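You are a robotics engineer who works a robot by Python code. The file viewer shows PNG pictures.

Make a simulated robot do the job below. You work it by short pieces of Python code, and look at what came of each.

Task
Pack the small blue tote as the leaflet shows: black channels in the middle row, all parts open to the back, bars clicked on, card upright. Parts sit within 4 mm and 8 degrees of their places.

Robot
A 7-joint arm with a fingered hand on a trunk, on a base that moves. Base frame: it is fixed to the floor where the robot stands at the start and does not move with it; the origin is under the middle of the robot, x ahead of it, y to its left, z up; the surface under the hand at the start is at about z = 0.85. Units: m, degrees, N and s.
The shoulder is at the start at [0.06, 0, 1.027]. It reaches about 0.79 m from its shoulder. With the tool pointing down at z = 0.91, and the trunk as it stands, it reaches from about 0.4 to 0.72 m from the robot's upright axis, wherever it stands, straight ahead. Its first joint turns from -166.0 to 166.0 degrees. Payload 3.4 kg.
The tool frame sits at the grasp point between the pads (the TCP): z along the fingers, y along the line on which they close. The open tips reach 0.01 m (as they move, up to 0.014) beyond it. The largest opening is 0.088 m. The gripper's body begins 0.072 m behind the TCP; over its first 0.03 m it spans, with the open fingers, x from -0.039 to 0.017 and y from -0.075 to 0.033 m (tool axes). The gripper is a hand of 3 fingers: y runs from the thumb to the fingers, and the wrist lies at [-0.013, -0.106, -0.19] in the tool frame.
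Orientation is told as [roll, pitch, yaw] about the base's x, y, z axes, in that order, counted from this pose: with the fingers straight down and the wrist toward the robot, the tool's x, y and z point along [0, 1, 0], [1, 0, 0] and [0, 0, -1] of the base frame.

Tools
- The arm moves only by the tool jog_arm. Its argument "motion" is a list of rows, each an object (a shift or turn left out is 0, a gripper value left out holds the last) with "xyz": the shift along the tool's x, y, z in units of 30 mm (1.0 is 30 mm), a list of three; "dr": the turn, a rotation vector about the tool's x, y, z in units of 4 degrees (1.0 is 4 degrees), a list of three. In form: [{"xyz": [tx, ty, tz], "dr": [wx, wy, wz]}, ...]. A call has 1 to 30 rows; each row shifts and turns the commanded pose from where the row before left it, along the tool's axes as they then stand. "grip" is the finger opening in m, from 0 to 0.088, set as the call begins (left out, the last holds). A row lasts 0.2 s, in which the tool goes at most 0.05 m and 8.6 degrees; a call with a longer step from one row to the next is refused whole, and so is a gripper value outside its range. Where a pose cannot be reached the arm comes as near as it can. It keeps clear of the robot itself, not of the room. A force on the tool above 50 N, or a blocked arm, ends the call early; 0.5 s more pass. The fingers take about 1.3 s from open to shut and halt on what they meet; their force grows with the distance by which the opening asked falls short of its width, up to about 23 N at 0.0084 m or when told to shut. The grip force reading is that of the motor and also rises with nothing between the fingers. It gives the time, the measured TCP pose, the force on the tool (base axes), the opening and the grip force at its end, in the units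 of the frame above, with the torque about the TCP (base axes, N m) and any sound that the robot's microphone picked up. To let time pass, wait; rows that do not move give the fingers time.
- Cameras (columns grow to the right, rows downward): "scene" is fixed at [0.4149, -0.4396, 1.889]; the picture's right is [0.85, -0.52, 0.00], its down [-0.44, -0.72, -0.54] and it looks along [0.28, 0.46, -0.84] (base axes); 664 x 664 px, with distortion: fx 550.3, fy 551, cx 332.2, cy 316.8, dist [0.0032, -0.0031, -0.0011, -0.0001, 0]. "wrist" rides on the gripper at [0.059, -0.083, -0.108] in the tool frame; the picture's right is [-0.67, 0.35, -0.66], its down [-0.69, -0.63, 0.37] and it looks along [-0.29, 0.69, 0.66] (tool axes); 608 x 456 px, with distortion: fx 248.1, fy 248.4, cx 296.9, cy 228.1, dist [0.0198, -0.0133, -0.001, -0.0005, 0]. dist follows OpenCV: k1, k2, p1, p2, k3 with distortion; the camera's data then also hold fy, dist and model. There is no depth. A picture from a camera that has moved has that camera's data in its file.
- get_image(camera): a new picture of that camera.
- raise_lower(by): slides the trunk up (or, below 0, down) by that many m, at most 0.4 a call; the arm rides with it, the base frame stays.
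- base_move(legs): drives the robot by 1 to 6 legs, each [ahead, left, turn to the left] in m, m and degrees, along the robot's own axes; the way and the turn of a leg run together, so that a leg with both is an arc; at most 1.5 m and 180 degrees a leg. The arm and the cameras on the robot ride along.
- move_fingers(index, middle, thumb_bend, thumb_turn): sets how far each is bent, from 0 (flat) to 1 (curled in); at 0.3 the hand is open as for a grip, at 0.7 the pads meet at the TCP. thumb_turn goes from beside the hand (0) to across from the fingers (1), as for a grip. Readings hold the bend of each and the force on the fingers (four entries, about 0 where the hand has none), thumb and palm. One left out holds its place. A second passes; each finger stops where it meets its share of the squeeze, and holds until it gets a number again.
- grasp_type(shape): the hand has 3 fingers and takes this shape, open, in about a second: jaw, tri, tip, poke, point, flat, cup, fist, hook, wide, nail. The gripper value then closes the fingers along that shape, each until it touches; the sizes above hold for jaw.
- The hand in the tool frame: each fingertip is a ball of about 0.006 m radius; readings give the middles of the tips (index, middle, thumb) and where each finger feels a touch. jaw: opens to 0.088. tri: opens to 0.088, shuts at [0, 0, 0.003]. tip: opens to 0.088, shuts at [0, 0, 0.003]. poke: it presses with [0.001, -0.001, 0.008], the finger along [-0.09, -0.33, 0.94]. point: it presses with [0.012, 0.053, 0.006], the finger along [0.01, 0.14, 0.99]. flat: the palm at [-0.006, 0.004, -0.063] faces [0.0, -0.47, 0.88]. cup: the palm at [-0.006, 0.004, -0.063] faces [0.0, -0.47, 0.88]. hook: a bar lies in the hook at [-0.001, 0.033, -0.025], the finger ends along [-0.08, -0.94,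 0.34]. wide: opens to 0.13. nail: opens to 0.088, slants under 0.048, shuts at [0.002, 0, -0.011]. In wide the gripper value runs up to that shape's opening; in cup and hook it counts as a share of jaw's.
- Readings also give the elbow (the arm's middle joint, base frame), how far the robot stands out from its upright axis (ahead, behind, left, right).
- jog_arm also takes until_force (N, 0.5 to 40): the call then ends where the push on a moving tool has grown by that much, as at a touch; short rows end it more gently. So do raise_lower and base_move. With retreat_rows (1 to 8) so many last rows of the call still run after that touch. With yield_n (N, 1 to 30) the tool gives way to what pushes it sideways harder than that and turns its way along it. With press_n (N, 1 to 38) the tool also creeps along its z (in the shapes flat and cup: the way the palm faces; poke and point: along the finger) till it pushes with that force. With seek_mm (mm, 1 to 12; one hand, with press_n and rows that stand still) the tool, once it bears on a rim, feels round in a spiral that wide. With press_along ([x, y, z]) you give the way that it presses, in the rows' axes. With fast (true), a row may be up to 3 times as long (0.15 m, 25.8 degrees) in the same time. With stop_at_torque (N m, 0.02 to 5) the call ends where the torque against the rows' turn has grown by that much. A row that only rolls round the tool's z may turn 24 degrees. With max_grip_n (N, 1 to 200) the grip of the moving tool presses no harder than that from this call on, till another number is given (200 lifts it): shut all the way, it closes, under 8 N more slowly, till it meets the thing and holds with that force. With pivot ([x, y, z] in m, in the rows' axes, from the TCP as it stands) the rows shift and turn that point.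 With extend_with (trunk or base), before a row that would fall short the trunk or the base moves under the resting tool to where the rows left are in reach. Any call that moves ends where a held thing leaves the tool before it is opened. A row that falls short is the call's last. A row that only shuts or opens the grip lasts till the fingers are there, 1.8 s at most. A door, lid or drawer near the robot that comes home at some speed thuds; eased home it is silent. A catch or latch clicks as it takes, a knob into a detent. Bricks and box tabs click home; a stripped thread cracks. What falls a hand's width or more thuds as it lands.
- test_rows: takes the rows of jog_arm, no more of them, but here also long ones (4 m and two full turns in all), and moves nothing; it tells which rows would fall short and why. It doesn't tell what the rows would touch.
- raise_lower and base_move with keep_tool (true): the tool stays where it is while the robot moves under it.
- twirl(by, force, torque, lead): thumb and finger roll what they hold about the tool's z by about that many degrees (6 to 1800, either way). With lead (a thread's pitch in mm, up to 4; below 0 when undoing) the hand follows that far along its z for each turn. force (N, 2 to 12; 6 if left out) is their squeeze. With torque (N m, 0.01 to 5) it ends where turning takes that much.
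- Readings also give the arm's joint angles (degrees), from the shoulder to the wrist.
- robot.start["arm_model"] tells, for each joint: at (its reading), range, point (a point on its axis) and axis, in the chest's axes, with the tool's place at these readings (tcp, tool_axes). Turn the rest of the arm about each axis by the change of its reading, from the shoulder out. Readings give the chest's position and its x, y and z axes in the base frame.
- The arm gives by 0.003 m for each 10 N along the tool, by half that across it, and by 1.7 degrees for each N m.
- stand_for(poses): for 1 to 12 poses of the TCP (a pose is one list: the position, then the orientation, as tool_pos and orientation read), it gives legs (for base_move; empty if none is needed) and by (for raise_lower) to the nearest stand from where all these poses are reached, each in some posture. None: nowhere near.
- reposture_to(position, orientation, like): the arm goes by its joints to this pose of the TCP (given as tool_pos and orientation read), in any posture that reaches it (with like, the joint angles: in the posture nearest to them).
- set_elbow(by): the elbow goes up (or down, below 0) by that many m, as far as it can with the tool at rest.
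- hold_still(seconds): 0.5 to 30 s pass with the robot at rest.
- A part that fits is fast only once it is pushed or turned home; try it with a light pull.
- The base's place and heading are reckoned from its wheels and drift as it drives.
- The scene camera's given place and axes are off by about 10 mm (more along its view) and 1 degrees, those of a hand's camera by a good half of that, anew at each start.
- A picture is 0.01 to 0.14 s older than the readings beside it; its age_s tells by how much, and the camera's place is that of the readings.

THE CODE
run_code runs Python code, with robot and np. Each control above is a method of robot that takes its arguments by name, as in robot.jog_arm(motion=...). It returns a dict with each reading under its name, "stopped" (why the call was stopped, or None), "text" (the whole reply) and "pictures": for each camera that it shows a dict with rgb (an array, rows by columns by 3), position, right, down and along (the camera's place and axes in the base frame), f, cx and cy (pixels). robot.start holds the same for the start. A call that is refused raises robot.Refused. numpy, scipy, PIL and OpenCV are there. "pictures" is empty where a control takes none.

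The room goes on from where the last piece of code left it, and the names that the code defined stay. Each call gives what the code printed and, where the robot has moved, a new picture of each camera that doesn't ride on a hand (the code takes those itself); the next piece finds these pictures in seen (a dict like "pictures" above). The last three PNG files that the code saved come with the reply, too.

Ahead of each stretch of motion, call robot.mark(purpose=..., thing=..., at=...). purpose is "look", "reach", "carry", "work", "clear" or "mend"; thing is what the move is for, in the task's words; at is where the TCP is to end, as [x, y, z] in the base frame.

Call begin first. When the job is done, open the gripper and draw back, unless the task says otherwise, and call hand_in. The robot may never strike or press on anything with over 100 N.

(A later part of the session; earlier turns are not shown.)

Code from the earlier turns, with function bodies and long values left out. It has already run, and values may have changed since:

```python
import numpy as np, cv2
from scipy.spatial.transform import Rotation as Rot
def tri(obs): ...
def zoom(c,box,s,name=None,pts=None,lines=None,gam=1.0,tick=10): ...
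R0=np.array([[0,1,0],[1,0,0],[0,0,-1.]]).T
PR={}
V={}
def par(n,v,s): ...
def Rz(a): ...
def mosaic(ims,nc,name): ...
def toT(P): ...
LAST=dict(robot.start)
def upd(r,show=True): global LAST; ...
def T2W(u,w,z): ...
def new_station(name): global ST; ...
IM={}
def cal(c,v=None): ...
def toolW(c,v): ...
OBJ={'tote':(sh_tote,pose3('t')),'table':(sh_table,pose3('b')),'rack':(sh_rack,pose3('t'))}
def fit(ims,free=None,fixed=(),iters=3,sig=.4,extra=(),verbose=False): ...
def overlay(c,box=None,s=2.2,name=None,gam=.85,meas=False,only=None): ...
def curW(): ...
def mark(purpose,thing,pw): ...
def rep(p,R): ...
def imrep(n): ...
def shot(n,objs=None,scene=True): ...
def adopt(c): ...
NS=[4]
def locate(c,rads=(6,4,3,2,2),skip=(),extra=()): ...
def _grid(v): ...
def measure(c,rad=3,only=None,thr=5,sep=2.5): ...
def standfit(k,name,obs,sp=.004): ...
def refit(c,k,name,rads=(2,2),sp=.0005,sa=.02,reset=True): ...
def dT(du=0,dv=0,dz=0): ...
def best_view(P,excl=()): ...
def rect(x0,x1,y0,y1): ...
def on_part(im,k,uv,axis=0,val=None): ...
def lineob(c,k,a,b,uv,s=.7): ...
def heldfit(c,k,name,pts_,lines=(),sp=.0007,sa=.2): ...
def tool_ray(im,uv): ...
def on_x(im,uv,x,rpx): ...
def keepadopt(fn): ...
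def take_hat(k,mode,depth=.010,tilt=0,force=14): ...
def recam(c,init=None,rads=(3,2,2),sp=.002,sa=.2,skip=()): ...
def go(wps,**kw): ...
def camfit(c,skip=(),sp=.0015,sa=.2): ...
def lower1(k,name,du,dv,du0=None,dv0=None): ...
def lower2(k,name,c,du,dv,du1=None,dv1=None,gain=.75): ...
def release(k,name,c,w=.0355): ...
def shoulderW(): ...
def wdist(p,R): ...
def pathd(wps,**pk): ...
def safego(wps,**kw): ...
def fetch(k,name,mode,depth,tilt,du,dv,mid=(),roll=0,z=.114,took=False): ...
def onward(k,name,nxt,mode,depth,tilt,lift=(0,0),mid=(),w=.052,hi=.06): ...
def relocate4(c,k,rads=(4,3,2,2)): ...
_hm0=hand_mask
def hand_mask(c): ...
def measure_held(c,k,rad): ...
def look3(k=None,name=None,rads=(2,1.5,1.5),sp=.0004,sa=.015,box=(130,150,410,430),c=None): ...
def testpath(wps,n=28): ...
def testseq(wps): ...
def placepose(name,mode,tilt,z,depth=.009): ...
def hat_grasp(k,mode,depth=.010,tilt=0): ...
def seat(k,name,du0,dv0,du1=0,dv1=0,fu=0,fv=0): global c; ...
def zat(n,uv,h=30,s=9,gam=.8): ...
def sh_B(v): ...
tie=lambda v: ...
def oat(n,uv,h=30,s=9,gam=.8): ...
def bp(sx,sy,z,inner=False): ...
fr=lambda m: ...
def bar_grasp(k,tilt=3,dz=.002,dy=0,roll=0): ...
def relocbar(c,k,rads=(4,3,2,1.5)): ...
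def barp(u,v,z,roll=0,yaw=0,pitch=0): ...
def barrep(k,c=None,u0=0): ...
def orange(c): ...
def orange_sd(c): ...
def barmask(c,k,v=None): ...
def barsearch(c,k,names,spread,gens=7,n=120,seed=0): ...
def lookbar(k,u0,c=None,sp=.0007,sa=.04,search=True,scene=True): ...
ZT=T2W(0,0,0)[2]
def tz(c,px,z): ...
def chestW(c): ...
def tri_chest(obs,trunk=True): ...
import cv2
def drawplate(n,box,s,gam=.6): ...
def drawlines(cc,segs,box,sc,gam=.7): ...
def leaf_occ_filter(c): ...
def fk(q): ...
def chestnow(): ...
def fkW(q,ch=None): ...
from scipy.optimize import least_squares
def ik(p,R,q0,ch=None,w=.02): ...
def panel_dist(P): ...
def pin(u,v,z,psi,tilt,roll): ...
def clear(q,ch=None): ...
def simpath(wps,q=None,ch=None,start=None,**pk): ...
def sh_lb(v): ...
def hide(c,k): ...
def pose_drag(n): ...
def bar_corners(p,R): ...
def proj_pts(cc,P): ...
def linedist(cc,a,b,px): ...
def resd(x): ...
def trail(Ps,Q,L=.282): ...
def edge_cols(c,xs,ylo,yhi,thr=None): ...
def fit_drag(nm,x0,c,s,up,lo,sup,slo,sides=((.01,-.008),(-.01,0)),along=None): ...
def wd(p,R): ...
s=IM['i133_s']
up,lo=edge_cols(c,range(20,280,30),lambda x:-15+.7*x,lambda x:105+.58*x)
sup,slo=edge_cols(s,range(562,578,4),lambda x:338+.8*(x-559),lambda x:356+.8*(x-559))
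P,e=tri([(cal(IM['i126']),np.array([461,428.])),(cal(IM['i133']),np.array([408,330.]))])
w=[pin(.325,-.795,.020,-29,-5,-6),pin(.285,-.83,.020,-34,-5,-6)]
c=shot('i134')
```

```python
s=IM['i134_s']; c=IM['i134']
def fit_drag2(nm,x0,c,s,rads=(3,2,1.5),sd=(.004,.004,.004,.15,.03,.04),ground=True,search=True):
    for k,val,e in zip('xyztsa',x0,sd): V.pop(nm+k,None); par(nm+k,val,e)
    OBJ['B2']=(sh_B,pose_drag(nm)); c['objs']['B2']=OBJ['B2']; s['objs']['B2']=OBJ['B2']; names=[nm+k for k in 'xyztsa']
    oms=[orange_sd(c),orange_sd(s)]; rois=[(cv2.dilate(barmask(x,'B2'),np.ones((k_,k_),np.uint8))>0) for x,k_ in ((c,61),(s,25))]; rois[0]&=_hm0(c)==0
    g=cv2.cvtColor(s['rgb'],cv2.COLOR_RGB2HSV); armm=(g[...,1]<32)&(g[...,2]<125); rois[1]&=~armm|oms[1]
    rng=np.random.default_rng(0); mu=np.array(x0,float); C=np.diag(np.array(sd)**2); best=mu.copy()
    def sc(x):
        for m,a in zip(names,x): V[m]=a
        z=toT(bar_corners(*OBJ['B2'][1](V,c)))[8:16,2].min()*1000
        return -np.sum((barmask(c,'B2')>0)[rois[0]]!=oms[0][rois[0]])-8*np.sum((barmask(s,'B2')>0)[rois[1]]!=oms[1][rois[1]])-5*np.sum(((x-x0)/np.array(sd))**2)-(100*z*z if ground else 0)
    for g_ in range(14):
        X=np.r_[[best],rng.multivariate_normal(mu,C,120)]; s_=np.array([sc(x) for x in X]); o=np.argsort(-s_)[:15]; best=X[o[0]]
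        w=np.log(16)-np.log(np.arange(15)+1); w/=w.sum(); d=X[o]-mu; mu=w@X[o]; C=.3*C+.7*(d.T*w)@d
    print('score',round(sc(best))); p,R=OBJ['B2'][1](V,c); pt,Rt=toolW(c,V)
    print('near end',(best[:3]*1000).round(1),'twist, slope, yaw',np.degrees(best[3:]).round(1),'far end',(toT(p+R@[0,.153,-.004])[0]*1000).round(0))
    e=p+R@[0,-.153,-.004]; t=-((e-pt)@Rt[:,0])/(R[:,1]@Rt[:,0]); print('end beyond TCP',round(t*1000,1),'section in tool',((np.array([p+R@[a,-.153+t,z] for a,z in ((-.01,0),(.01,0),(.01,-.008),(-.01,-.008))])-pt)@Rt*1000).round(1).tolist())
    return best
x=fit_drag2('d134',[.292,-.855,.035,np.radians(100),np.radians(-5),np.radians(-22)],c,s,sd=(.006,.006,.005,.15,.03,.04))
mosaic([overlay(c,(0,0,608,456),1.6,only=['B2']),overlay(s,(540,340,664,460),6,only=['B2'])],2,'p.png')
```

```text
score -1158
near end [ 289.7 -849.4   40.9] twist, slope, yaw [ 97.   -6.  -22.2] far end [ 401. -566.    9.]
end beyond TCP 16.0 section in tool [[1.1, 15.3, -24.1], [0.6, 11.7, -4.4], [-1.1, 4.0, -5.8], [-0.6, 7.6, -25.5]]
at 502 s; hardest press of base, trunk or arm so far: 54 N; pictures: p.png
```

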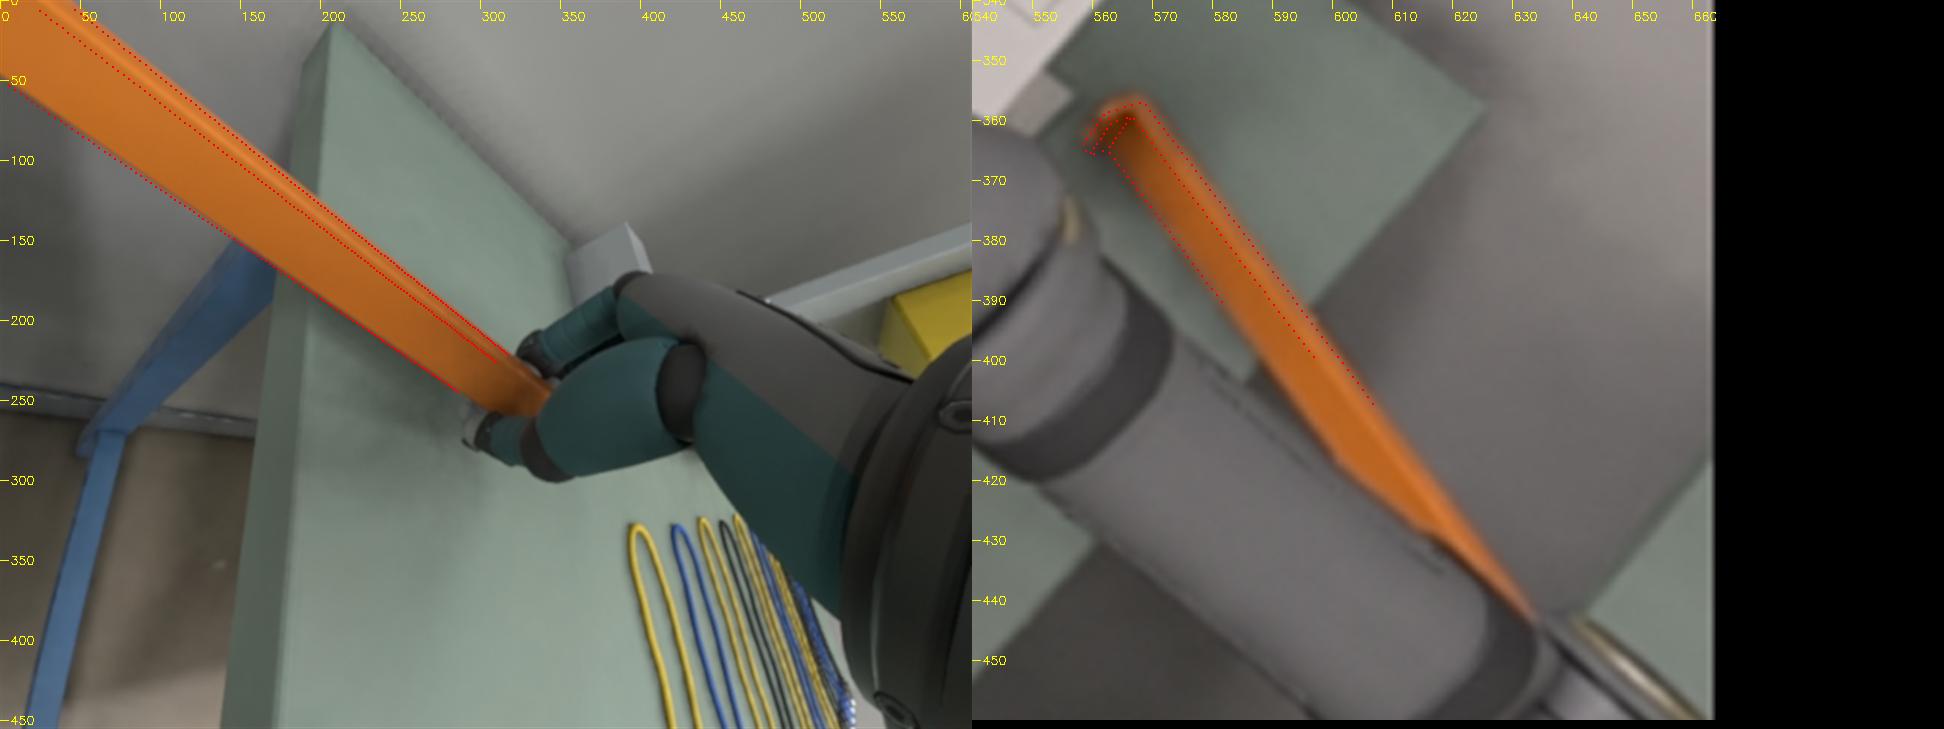

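```python
def swing(Q,phi,L=.29,z=.021,rel=8,roll=-4):
    f=np.radians(phi); a=np.radians(phi+rel); P=np.array(Q)-L*np.array([np.sin(f),np.cos(f)])-.008*np.array([np.cos(a),-np.sin(a)])
    return pin(P[0],P[1],z,-(phi+rel),-5,roll)
w=[swing((.392,-.583),33,rel=10),swing((.386,-.590),48),swing((.384,-.592),62),swing((.383,-.593),76,rel=6),swing((.383,-.593),90,rel=4)]
for x_ in w: print(rep(*x_)[0],round(wd(*x_),3))
simpath(w,vmax=.014,wmax=3.5,blend=.03)
mark('mend','orange bar',w[-1][0])
r=safego(w,vmax=.014,wmax=3.5,blend=.03,acc=.005); print(LAST['chest position'])
c=shot('i135'); NS[0]=136; s=IM['i135_s']; print(LAST['fingertips'],LAST['finger forces'])
mosaic([overlay(c,(0,0,608,456),1.6,only=['lb','table','leaf']),zoom(cal(s),(440,320,640,520),3.6)],2,'q.png')
```

```text
[ 228.2 -820.4   24. ] 0.482
[ 166.  -777.1   24. ] 0.409
[ 125.3 -720.3   24. ] 0.345
[ 100.7 -654.9   24. ] 0.293
[  93.8 -584.8   24. ] 0.268
26 rows {'fore': 158, 'wrist': 147, 'hand': 123, 'cam': 76, 'err': 0} wrist 0.268..0.520 [-33.  45. -61. 139. 155. -10. -79.]
   wrist distance 0.268..0.523
t 508.7 pos [0.8053, -0.3228, 0.8701] ori [-3.9, -5.5, -82.5] F [-0.3, -0.8, -0.2] T [0.05, 0.02, -0.06] w 0.0002 gf 6.9 q [-29.6, 42.2, -57.9, 138.7, 137.4, -10.7, -63.0]  
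   {'touch': [[0.0056, 0.0077, -0.0134], None, None], "joints allow a turn about the tool's z of": [290.0, -30.0], 'hardest press of base, trunk or arm so far': '54 N', 'stops so far': 1}
   rows 28 err mm [ 0.5 -1.6 -2.7] deg [-0.48 -0.16  0.28] T-frame [  94.  -586.4   21.3]
[0.48, -0.1348, 1.1072]
[[0.0041, 0.0035, 0.0032], [-0.0081, 0.0013, 0.0021], [-0.0005, -0.0008, 0.0004]] [0.5, 0.0, 0.0, 0.0, 0.0, 0.0]
at 509 s; hardest press of base, trunk or arm so far: 54 N; pictures: scene, q.png
```

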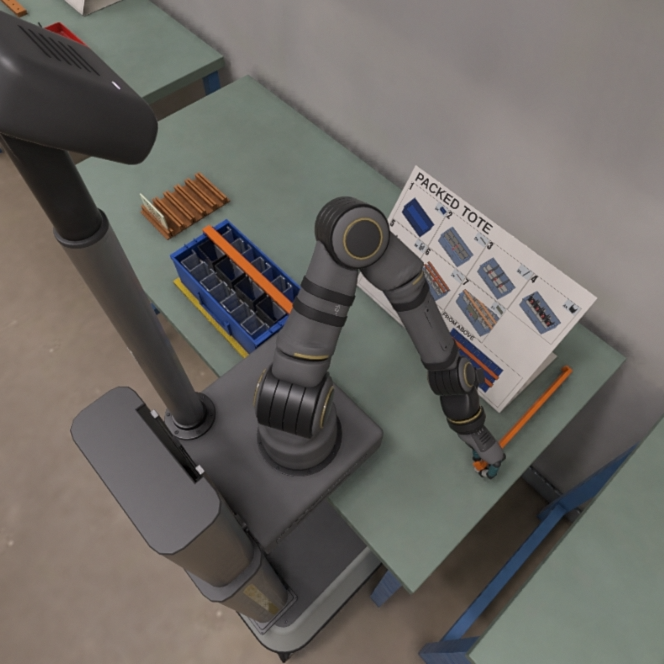

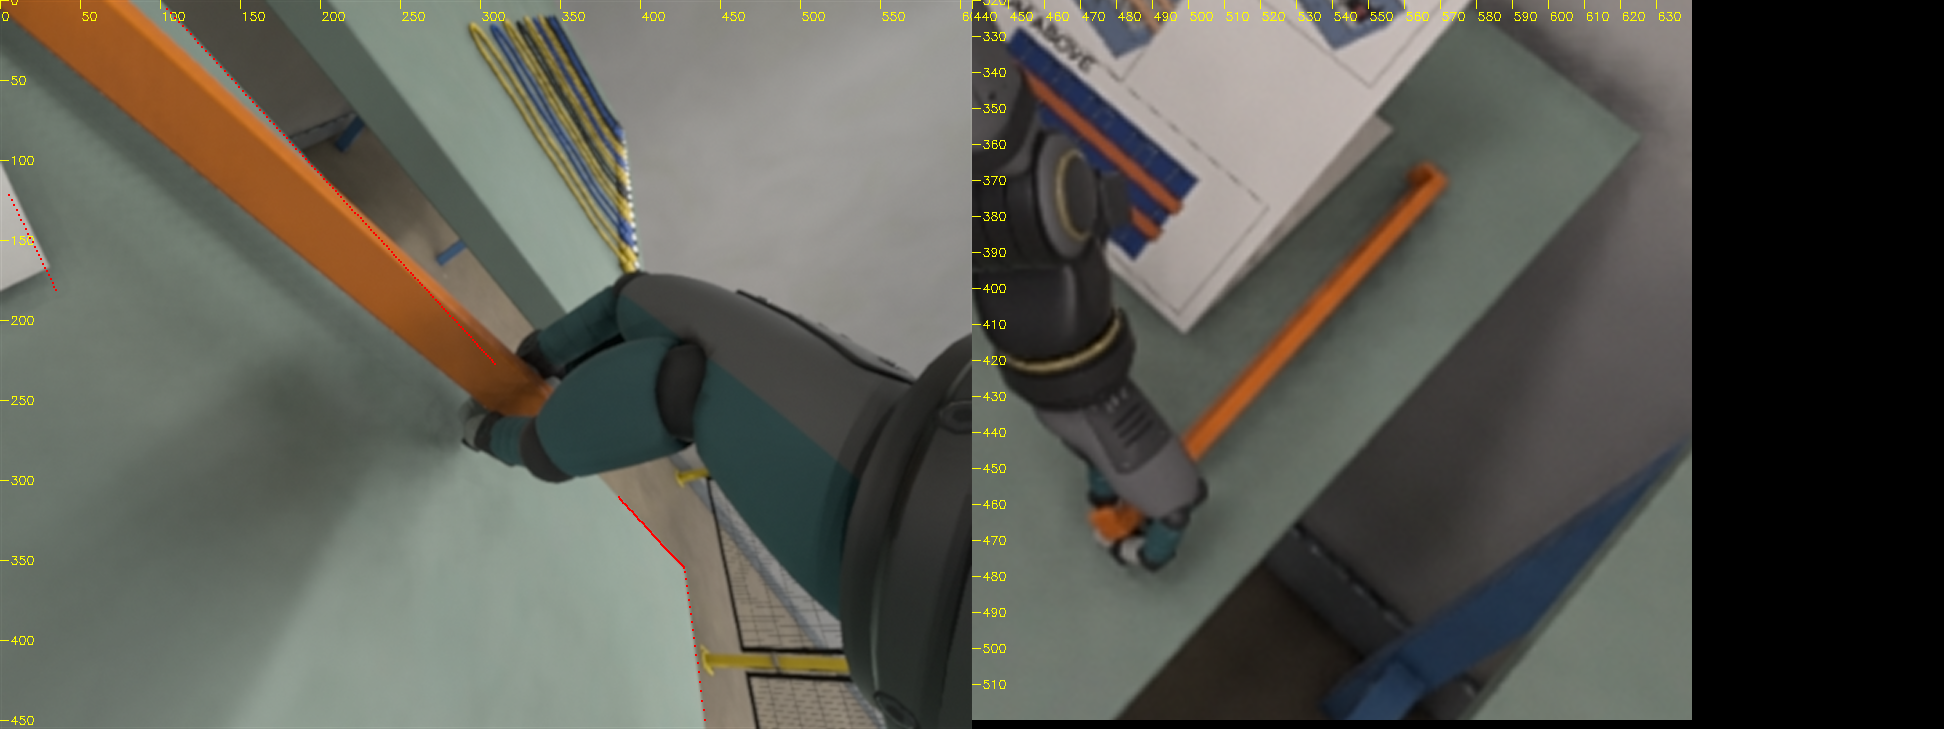

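```python
for a in 'xyz': PR['i135.'+a]=(0,.002)
c['objs'].pop('B2',None); locate_c=None
for rad in (8,5,3,2):
    measure(c,rad,only=['leaf','table']); o=fit([c],free=lambda m:m.startswith('i135.'))
imrep('i135')
x=fit_drag2('d135',[.077,-.597,.035,np.radians(97),np.radians(-5),np.radians(-90)],c,s,sd=(.006,.006,.005,.15,.03,.04))
print('post',tz(c,(440,412),-ZT),tz(c,(425,298),-ZT))
def chest_at(u,v,hd=0,z=.2587): return T2W(u,v,z),Rz(V['ta']+np.radians(hd))
def barhand(u,v,z,tilt,rel=0,psi=-92,slope=0):
    # hand turned about the bar's length by tilt, and by rel about the pinch line
    R=Rz(V['ta']+np.radians(psi))@Rot.from_euler('x',slope,degrees=True).as_matrix()@Rot.from_euler('y',tilt,degrees=True).as_matrix()@Rot.from_euler('x',rel,degrees=True).as_matrix()@R0
    return T2W(u,v,z)-R@[0,.007,-.015],R
q=np.array(LAST['joint angles']); p0,R0_=curW(); pA=p0+dT(-.304,-.003,0)
for u in np.linspace(-.494,-.62,8): q,e=ik(pA,R0_,q,chest_at(u,-.342))
print(q.round(0),e); ch=chest_at(-.62,-.342)
for t,rel,z in [(-5,0,.036),(-15,5,.036),(-25,10,.036),(-35,15,.034),(-45,20,.03),(-55,20,.025),(-65,20,.018),(-75,20,.008)]:
    for sub in range(2): q,e=ik(*barhand(-.21,-.597,z,t,rel),q,ch)
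    pts,ax,Rt=fkW(q,ch); print(t,round(e,1),q.round(0),'elbow',(toT(pts[3])[0]*1000).round(0),'wrist',(toT(pts[5])[0]*1000).round(0),'cam',(toT(pts[7]+Rt@[.065,-.097,-.121])[0]*1000).round(0),round(np.linalg.norm(pts[5]-pts[1]),3))
mosaic([overlay(c,(0,0,608,456),1.6,only=['B2','leaf','table']),overlay(s,(460,350,600,490),5,only=['B2'])],2,'r.png')
```

```text
i135 dt [0.11 0.82 0.54] dr [-0.01  0.04  0.02]
score -1135
near end [  80.6 -595.1   42. ] twist, slope, yaw [ 98.4  -6.1 -88.9] far end [ 385. -585.   10.]
end beyond TCP 14.2 section in tool [[0.8, 13.5, -27.6], [-0.2, 8.9, -8.1], [-0.8, 1.1, -10.0], [0.2, 5.7, -29.4]]
post [-2648. -1354.  -849.] [-2712. -2611.  -849.]
[-15.  45. -39. 111. 148. -31. -73.] 0.0015758516659375667
-5 0.0 [-17.  45. -42. 115. 146. -23. -70.] elbow [-360. -305.  425.] wrist [-218. -469.  200.] cam [-141. -486.  133.] 0.369
-15 0.0 [-33.  58. -54. 119. 147. -16. -56.] elbow [-351. -239.  380.] wrist [-233. -442.  174.] cam [-150. -470.  117.] 0.352
-25 0.0 [-45.  75. -61. 121. 152. -11. -45.] elbow [-357. -184.  312.] wrist [-247. -421.  142.] cam [-159. -456.   97.] 0.343
-35 0.0 [-54.  91. -62. 121. 157. -10. -35.] elbow [-381. -151.  237.] wrist [-261. -408.  105.] cam [-169. -445.   72.] 0.342
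-45 0.0 [-61. 107. -60. 119. 161. -13. -25.] elbow [-416. -143.  168.] wrist [-275. -402.   63.] cam [-180. -438.   43.] 0.35
-55 0.0 [-64. 115. -57. 113. 162. -24. -22.] elbow [-432. -151.  132.] wrist [-275. -399.   24.] cam [-180. -439.   10.] 0.373
-65 0.0 [-60. 118. -54. 106. 151. -37. -12.] elbow [-426. -165.  119.] wrist [-275. -402.  -17.] cam [-180. -444.  -25.] 0.401
-75 0.0 [-52. 118. -50.  97. 138. -54.  -3.] elbow [-402. -187.  117.] wrist [-275. -411.  -60.] cam [-180. -453.  -61.] 0.432
at 509 s; hardest press of base, trunk or arm so far: 54 N; pictures: r.png
```

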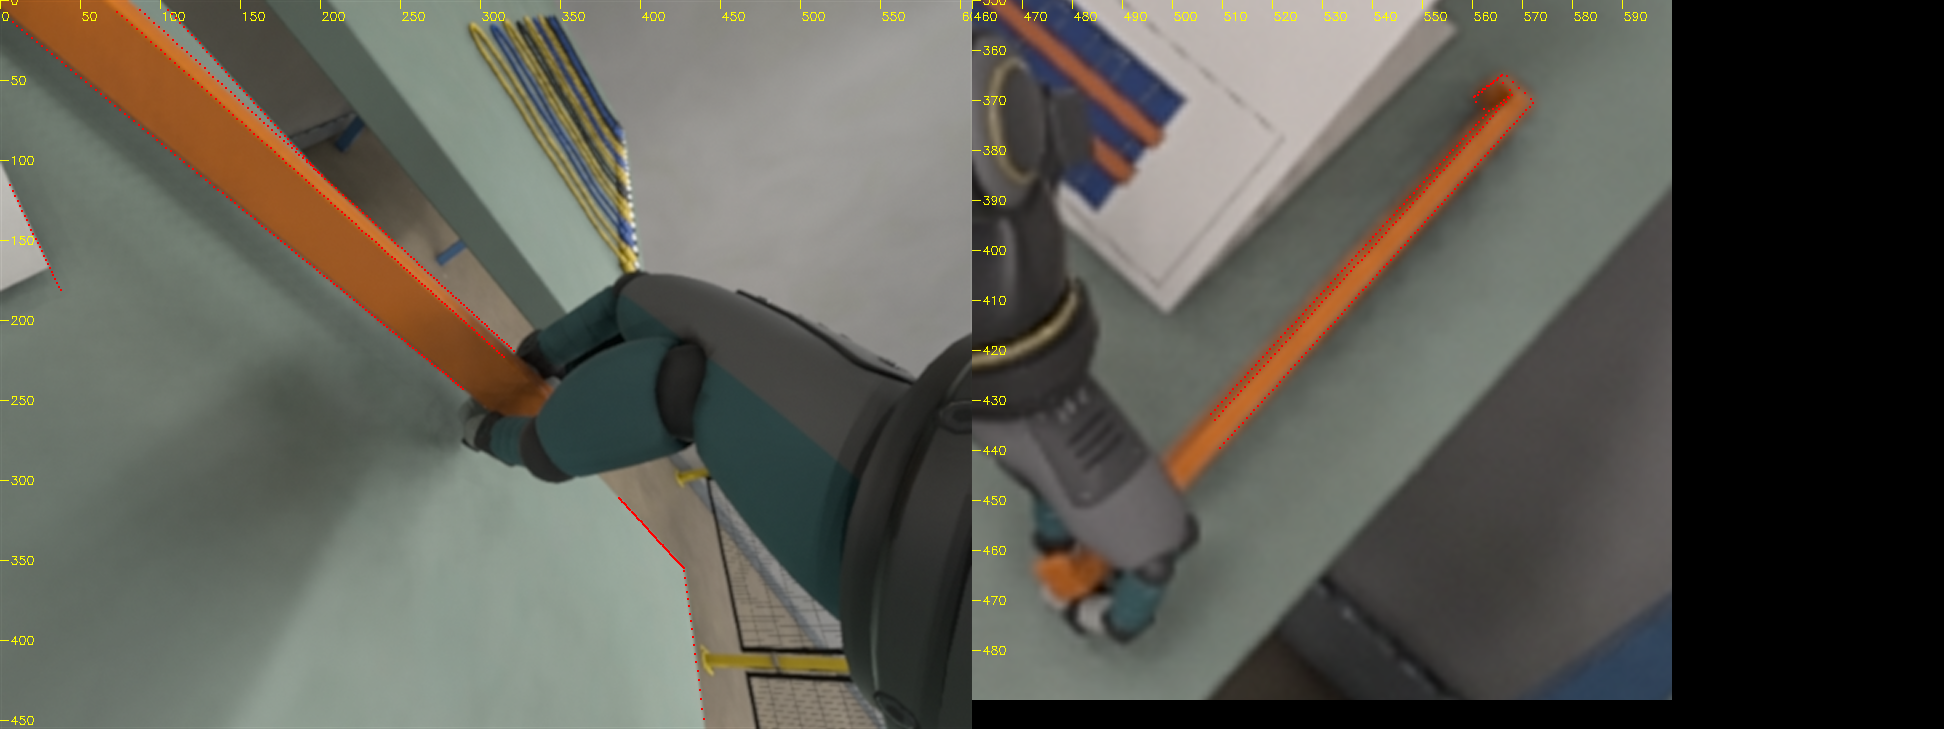

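```python
def ik_sw(p,R,q0,q3,ch=None):
    q0=np.array(q0,float)
    def res(q):
        pts,ax,Rt=fkW(q,ch); return np.r_[(pts[7]-p)*1000,np.degrees(Rot.from_matrix(Rt.T@R).as_rotvec())*3,(q[2]-q3)]
    s=least_squares(res,q0); return s.x,np.abs(s.fun).max()
for (cu,cv,cz) in ((-.62,-.342,.2587),(-.66,-.2,.2587),(-.66,-.342,.1)):
  ch=chest_at(cu,cv,0,cz); print('stand',cu,cv,cz)
  for q3 in (-60,-30,0):
    q=np.array([-17,45,-42,115,146,-23,-70.]); out=[]
    for t,rel,z in [(-5,0,.036),(-15,5,.036),(-25,10,.036),(-35,15,.034),(-45,20,.03),(-55,20,.025),(-65,20,.018),(-75,20,.008)]:
        q,e=ik_sw(*barhand(-.21,-.597,z,t,rel),q,q3,ch); out.append('%d,%d,%d'%tuple(q[4:]))
    pts=fkW(q,ch)[0]; print('  q3',q3,out,q[:4].round(0),(toT(pts[3])[0]*1000).round(0),round(np.linalg.norm(pts[5]-pts[1]),3))
```

```text
stand -0.62 -0.342 0.2587
  q3 -60 ['197,-21,-111', '176,-13,-81', '147,-11,-41', '139,-11,-19', '166,-13,-29', '200,-24,-52', '201,-35,-48', '190,-46,-38'] [-77. 145. -58.  96.] [-500. -217.   36.] 0.433
  q3 -30 ['128,-28,-57', '104,-32,-27', '90,-39,-6', '83,-48,8', '82,-57,18', '88,-64,17', '94,-72,15', '97,-81,12'] [-23.  94. -30.  97.] [-315. -259.  210.] 0.432
  q3 0 ['106,-41,-45', '89,-47,-24', '78,-57,-8', '70,-69,3', '64,-82,10', '64,-93,10', '64,-103,9', '61,-113,6'] [14. 84. -0. 97.] [-304. -404.  251.] 0.432
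stand -0.66 -0.2 0.2587
  q3 -60 ['213,-27,-133', '202,-14,-116', '139,-6,-46', '88,-13,13', '86,-23,26', '100,-32,16', '109,-43,10', '112,-56,4'] [-13. 117. -60.  73.] [-375. -179.  125.] 0.501
  q3 -30 ['150,-27,-91', '114,-23,-51', '84,-29,-16', '69,-40,3', '63,-52,14', '67,-62,12', '70,-71,10', '72,-81,5'] [  8.  96. -30.  73.] [-349. -255.  201.] 0.501
  q3 0 ['115,-38,-72', '90,-39,-44', '70,-47,-22', '57,-58,-8', '47,-70,0', '45,-81,0', '42,-91,-2', '38,-99,-6'] [33. 90. -0. 73.] [-381. -342.  226.] 0.501
stand -0.66 -0.342 0.1
  q3 -60 ['163,-45,-99', '143,-39,-77', '122,-37,-52', '104,-38,-28', '92,-41,-8', '94,-44,-2', '100,-47,0', '108,-50,0'] [-48.  88. -60. 115.] [-402. -169.   92.] 0.368
  q3 -30 ['141,-51,-85', '123,-48,-64', '105,-49,-44', '90,-54,-25', '78,-61,-10', '76,-69,-5', '76,-77,-1', '77,-85,1'] [-18.  58. -30. 115.] [-368. -286.  211.] 0.368
  q3 0 ['129,-56,-78', '113,-55,-60', '97,-57,-42', '83,-63,-26', '71,-73,-13', '66,-84,-10', '62,-95,-7', '58,-106,-6'] [ 12.  52.   0. 115.] [-379. -389.  234.] 0.368
at 509 s; hardest press of base, trunk or arm so far: 54 N; pictures: none, as the robot has not moved
```

```python
adopt(c); p0,R0_=curW()
mark('mend','orange bar',p0+dT(-.304,-.003,0))
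r=upd(robot.base_move(legs=[[-.07,-.003,0],[-.232,.004,0]])); print(r['stopped'],[l for l in r['text'].split('\n') if 'heard' in l or 'bump' in l or 'leant' in l]); new_station('E0')
c=shot('i136'); NS[0]=137; s=IM['i136_s']; print(LAST['fingertips'],LAST['finger forces'],rep(*curW()))
mosaic([overlay(c,(0,0,608,456),1.6,only=['lb','table','leaf']),overlay(s,(160,200,400,440),3,only=['tote','frame','B1'])],2,'s.png')
```

```text
t 511.3 pos [0.515, -0.383, 0.8706] ori [-3.9, -5.5, -82.5] F [0.5, 0.1, 0.4] T [-0.01, -0.04, 0.0] w 0.0002 gf 7.0 q [-29.5, 42.3, -57.8, 138.6, 137.4, -10.7, -63.0]  
   {'touch': [[0.0054, 0.0069, -0.0139], None, None], 'hardest press of base, trunk or arm so far': '54 N', 'stops so far': 1}
None []
[[0.0041, 0.0035, 0.0032], [-0.0081, 0.0013, 0.0021], [-0.0005, -0.0008, 0.0004]] [0.3, 0.1, 0.0, 0.0, 0.0, 0.1] (array([-202.5, -588.9,   21.8]), array([174.49,   3.88,  -4.1 ]))
at 511 s; hardest press of base, trunk or arm so far: 54 N; pictures: scene, s.png
```

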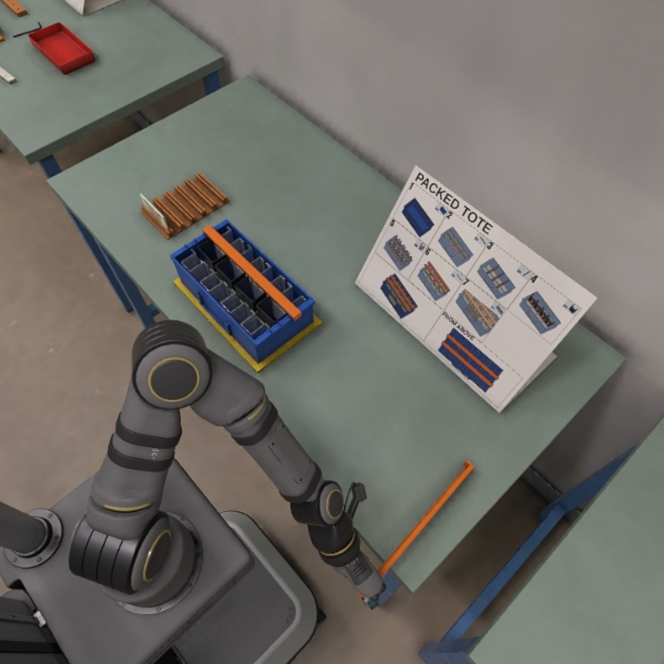

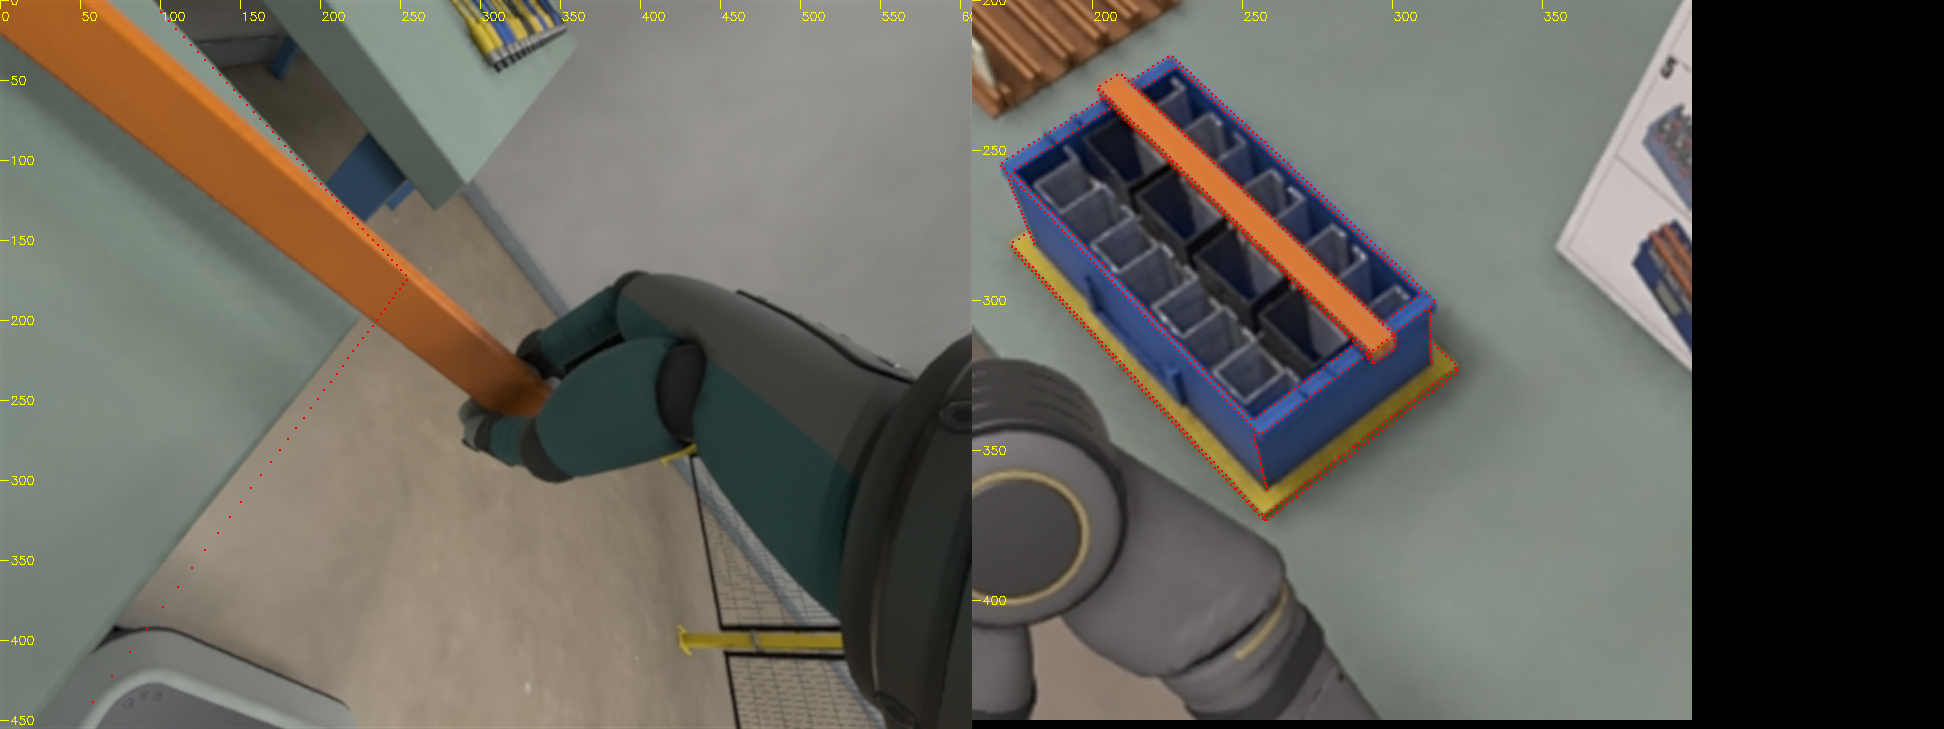

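```python
V['E0_x']+=dT(-.008,0,0)[0]; V['E0_y']+=dT(-.008,0,0)[1]
c['objs']['B2']=OBJ['B2']=(sh_B,pose_drag('d136'))
for k,val in zip('xyztsa',[-.224,-.597,.042,np.radians(98),np.radians(-6),np.radians(-89)]): par('d136'+k,val,.01)
locate(c,rads=(8,6,4,3,2,2),skip=('B2',))
x=fit_drag2('d136',[-.224,-.597,.042,np.radians(98),np.radians(-6),np.radians(-89)],c,s,sd=(.006,.006,.004,.12,.02,.03))
pc,Rc=chestW(c); print('chest T',(toT(pc)[0]*1000).round(1),np.degrees(np.arctan2(Rc[1,0],Rc[0,0])-V['ta']).round(2),rep(*curW()))
mosaic([overlay(c,(0,0,608,456),1.6,only=['B2','leaf','table']),overlay(s,(340,450,500,620),4.3,only=['B2','table'])],2,'t.png')
```

```text
(25, 0.092) i136 dt [-0. -0.  0.] dr [-0.  0.  0.]
E0_x=1.60(0.57) E0_y=-0.94(1.44) E0_a=0.07(0.17)
score -1134
near end [-216.6 -597.5   41.4] twist, slope, yaw [ 98.6  -6.1 -86.7] far end [  87. -576.   10.]
end beyond TCP 10.1 section in tool [[1.0, 12.9, -27.4], [-0.1, 8.3, -8.0], [-1.0, 0.6, -9.9], [0.1, 5.1, -29.3]]
chest T [-491.1 -342.6  259.2] 0.75 (array([-207.7, -588. ,   21.8]), array([174.54,   3.94,  -3.93]))
at 511 s; hardest press of base, trunk or arm so far: 54 N; pictures: t.png
```

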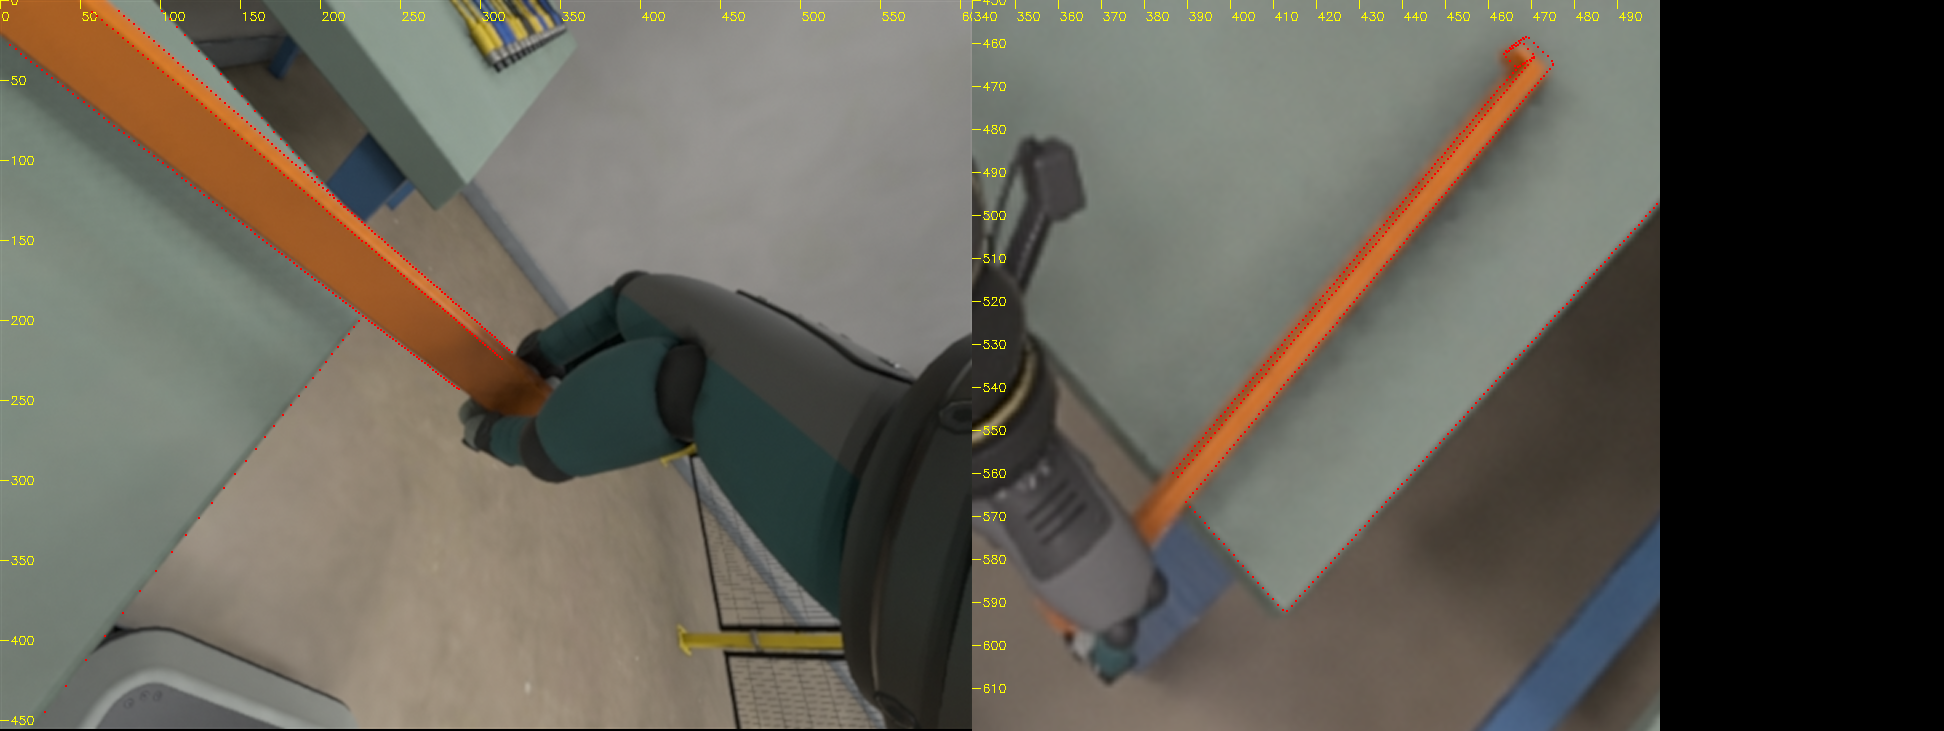

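```python
mark('mend','orange bar',curW()[0])
r=upd(robot.base_move(legs=[[-.12,0,0]],keep_tool=True)); print(r['stopped']); new_station('E')
c=shot('i137'); NS[0]=138; s=IM['i137_s']; locate(c,rads=(10,6,4,3,2,2),skip=('B2',))
print(LAST['fingertips'],LAST['finger forces'],rep(*curW()),'elbow',(toT(fkW(LAST['joint angles'])[0][3])[0]*1000).round(0))
q0=np.array(LAST['joint angles']); p0,R0_=curW()
for q3 in (q0[2],-20,0):
    q,e=ik_sw(p0,R0_,q0,q3); print('start',q.round(0),(toT(fkW(q)[0][3])[0]*1000).round(0))
    for t in np.arange(-5,-76,-5):
        q,e=ik(*barhand(-.212,-.595,np.interp(-t,[5,35,75],[.036,.034,.008]),t,np.interp(-t,[5,45],[0,20])),q)
        if t in(-35,-55,-75): print('  ',t,round(e,1),q.round(0),(toT(fkW(q)[0][3])[0]*1000).round(0))
mosaic([overlay(c,(0,0,608,456),1.6,only=['B2','leaf','table'])],1,'u.png')
```

```text
t 514.1 pos [0.5207, -0.3803, 0.8706] ori [-4.0, -5.4, -82.3] F [-0.1, 0.2, -0.3] T [-0.04, 0.0, 0.01] w 0.0002 gf 7.3 q [-14.1, 44.6, -38.6, 112.1, 146.0, -30.2, -71.7]  
   {'touch': [[0.0056, 0.0068, -0.0143], None, None], 'hardest press of base, trunk or arm so far': '54 N', 'stops so far': 1}
None
(30, 0.073) i137 dt [-0.  0. -0.] dr [-0.    0.01 -0.  ]
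E_x=0.22(0.50) E_y=-0.69(1.49) E_a=-0.08(0.14)
[[0.0041, 0.0035, 0.0032], [-0.0081, 0.0013, 0.0021], [-0.0005, -0.0008, 0.0004]] [0.3, 0.0, 0.1, 0.1, 0.0, 0.1] (array([-203.4, -587.3,   21.3]), array([174.57,   3.99,  -3.88])) elbow [-346. -313.  427.]
start [-14.  44. -39. 113. 146. -30. -71.] [-347. -312.  427.]
   -35 0.0 [-55.  91. -61. 125. 154.  -9. -30.] [-376. -146.  236.]
   -55 0.0 [-65. 115. -54. 116. 160. -24. -18.] [-427. -147.  133.]
   -75 0.0 [-53. 118. -48.  99. 138. -54.  -2.] [-397. -181.  117.]
start [  2.  38. -20. 113. 125. -38. -58.] [-360. -359.  444.]
   -35 0.0 [-24.  58. -34. 125.  85. -45.  12.] [-325. -263.  376.]
   -55 0.0 [-26.  77. -31. 116.  91. -63.  20.] [-307. -240.  289.]
   -75 0.0 [-25.  95. -30.  99. 100. -80.  14.] [-308. -249.  207.]
start [ 20.  36.  -0. 112. 112. -46. -51.] [-375. -403.  449.]
   -35 0.0 [  4.  49.  -8. 125.  73. -65.   8.] [-330. -361.  407.]
   -55 0.0 [ -1.  68. -11. 116.  74. -85.  17.] [-293. -341.  327.]
   -75 0.0 [  -3.   86.  -14.   99.   80. -100.   14.] [-285. -333.  243.]
at 514 s; hardest press of base, trunk or arm so far: 54 N; pictures: scene, u.png
```

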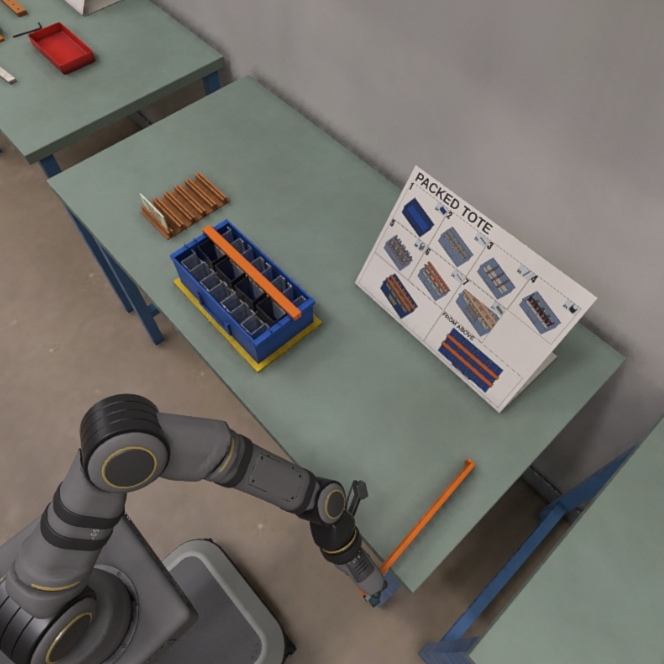

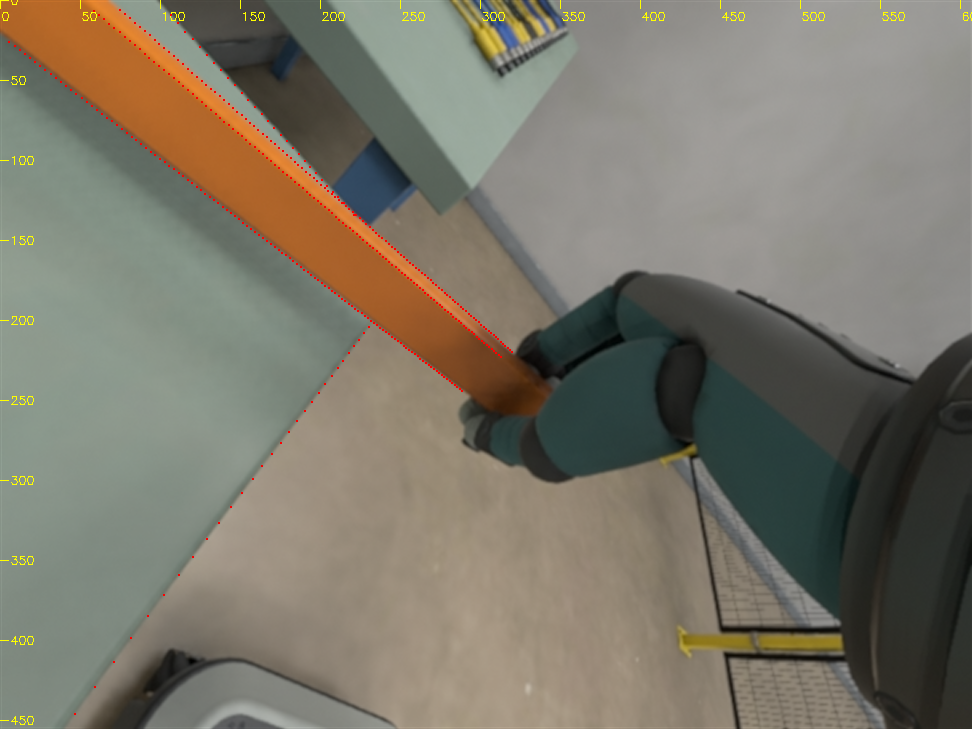

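```python
r=upd(robot.set_elbow(by=.018))
def barhand(u,v,z,tilt,rel=0,psi=-92,slope=0):
    R=Rz(V['ta']+np.radians(psi))@Rot.from_euler('x',slope,degrees=True).as_matrix()@Rot.from_euler('y',tilt,degrees=True).as_matrix()@Rot.from_euler('x',rel,degrees=True).as_matrix()@R0
    return T2W(u,v,z)-R@[0,.006,-.015],R
p0,R0_=curW(); print((toT(p0+R0_@[0,.006,-.015])[0]*1000).round(1))
w=[barhand(-.207,-.592,.034,-20,7,-92,-4),barhand(-.210,-.590,.031,-38,15,-91,-4),barhand(-.212,-.588,.028,-55,20,-90,-4)]
for x_ in w: print((toT(x_[0]+x_[1]@[.065,-.097,-.121])[0]*1000).round(0))
simpath(w,vmax=.02,wmax=3.5,blend=.02)
mark('mend','orange bar',w[-1][0])
r=safego(w,vmax=.02,wmax=3.5,blend=.02,acc=.006); print(LAST['chest position'])
c=shot('i138'); NS[0]=139; s=IM['i138_s']; print(LAST['fingertips'],LAST['finger forces'])
mosaic([overlay(c,(0,0,608,456),1.6,only=['leaf','table']),zoom(cal(s),(320,440,500,630),3.8)],2,'v.png')
```

```text
t 515.0 pos [0.521, -0.3803, 0.8706] ori [-4.0, -5.5, -82.3] F [0.1, 0.8, -1.2] T [0.0, 0.02, 0.01] w 0.0002 gf 7.5 q [-4.0, 40.1, -26.9, 112.1, 131.6, -34.8, -61.8]  
   {'touch': [[0.0051, 0.007, -0.0143], None, None], 'hardest press of base, trunk or arm so far': '54 N', 'stops so far': 1}
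[-202.5 -591.9   37.2]
[-146. -459.  101.]
[-170. -436.   59.]
[-188. -429.   12.]
18 rows {'fore': 418, 'wrist': 407, 'hand': 392, 'cam': 339, 'err': 0} wrist 0.334..0.374 [-45.  87. -44. 119. 103. -44.  16.]
   wrist distance 0.334..0.374
t 519.3 pos [0.5177, -0.391, 0.8638] ori [13.4, -54.8, -73.3] F [0.1, -0.5, -0.3] T [-0.02, 0.01, -0.02] w 0.0002 gf 14.4 q [-43.2, 86.3, -43.0, 119.0, 101.3, -45.2, 16.8]  
   {'touch': [[0.0063, 0.0067, -0.0139], None, None], "joints allow a turn about the tool's z of": [250.0, -260.0], 'hardest press of base, trunk or arm so far': '54 N', 'stops so far': 1}
   rows 19 err mm [-0.5 -1.2  0.3] deg [ 0.06 -0.19  0.14] T-frame [-208.6 -597.1   15. ]
[0.0775, -0.219, 1.1081]
[[0.0041, 0.0035, 0.0032], [-0.0081, 0.0013, 0.0021], [-0.0011, 0.0, 0.0011]] [1.5, 0.0, 0.0, 0.0, 0.0, 0.1]
at 519 s; hardest press of base, trunk or arm so far: 54 N; pictures: scene, v.png
```

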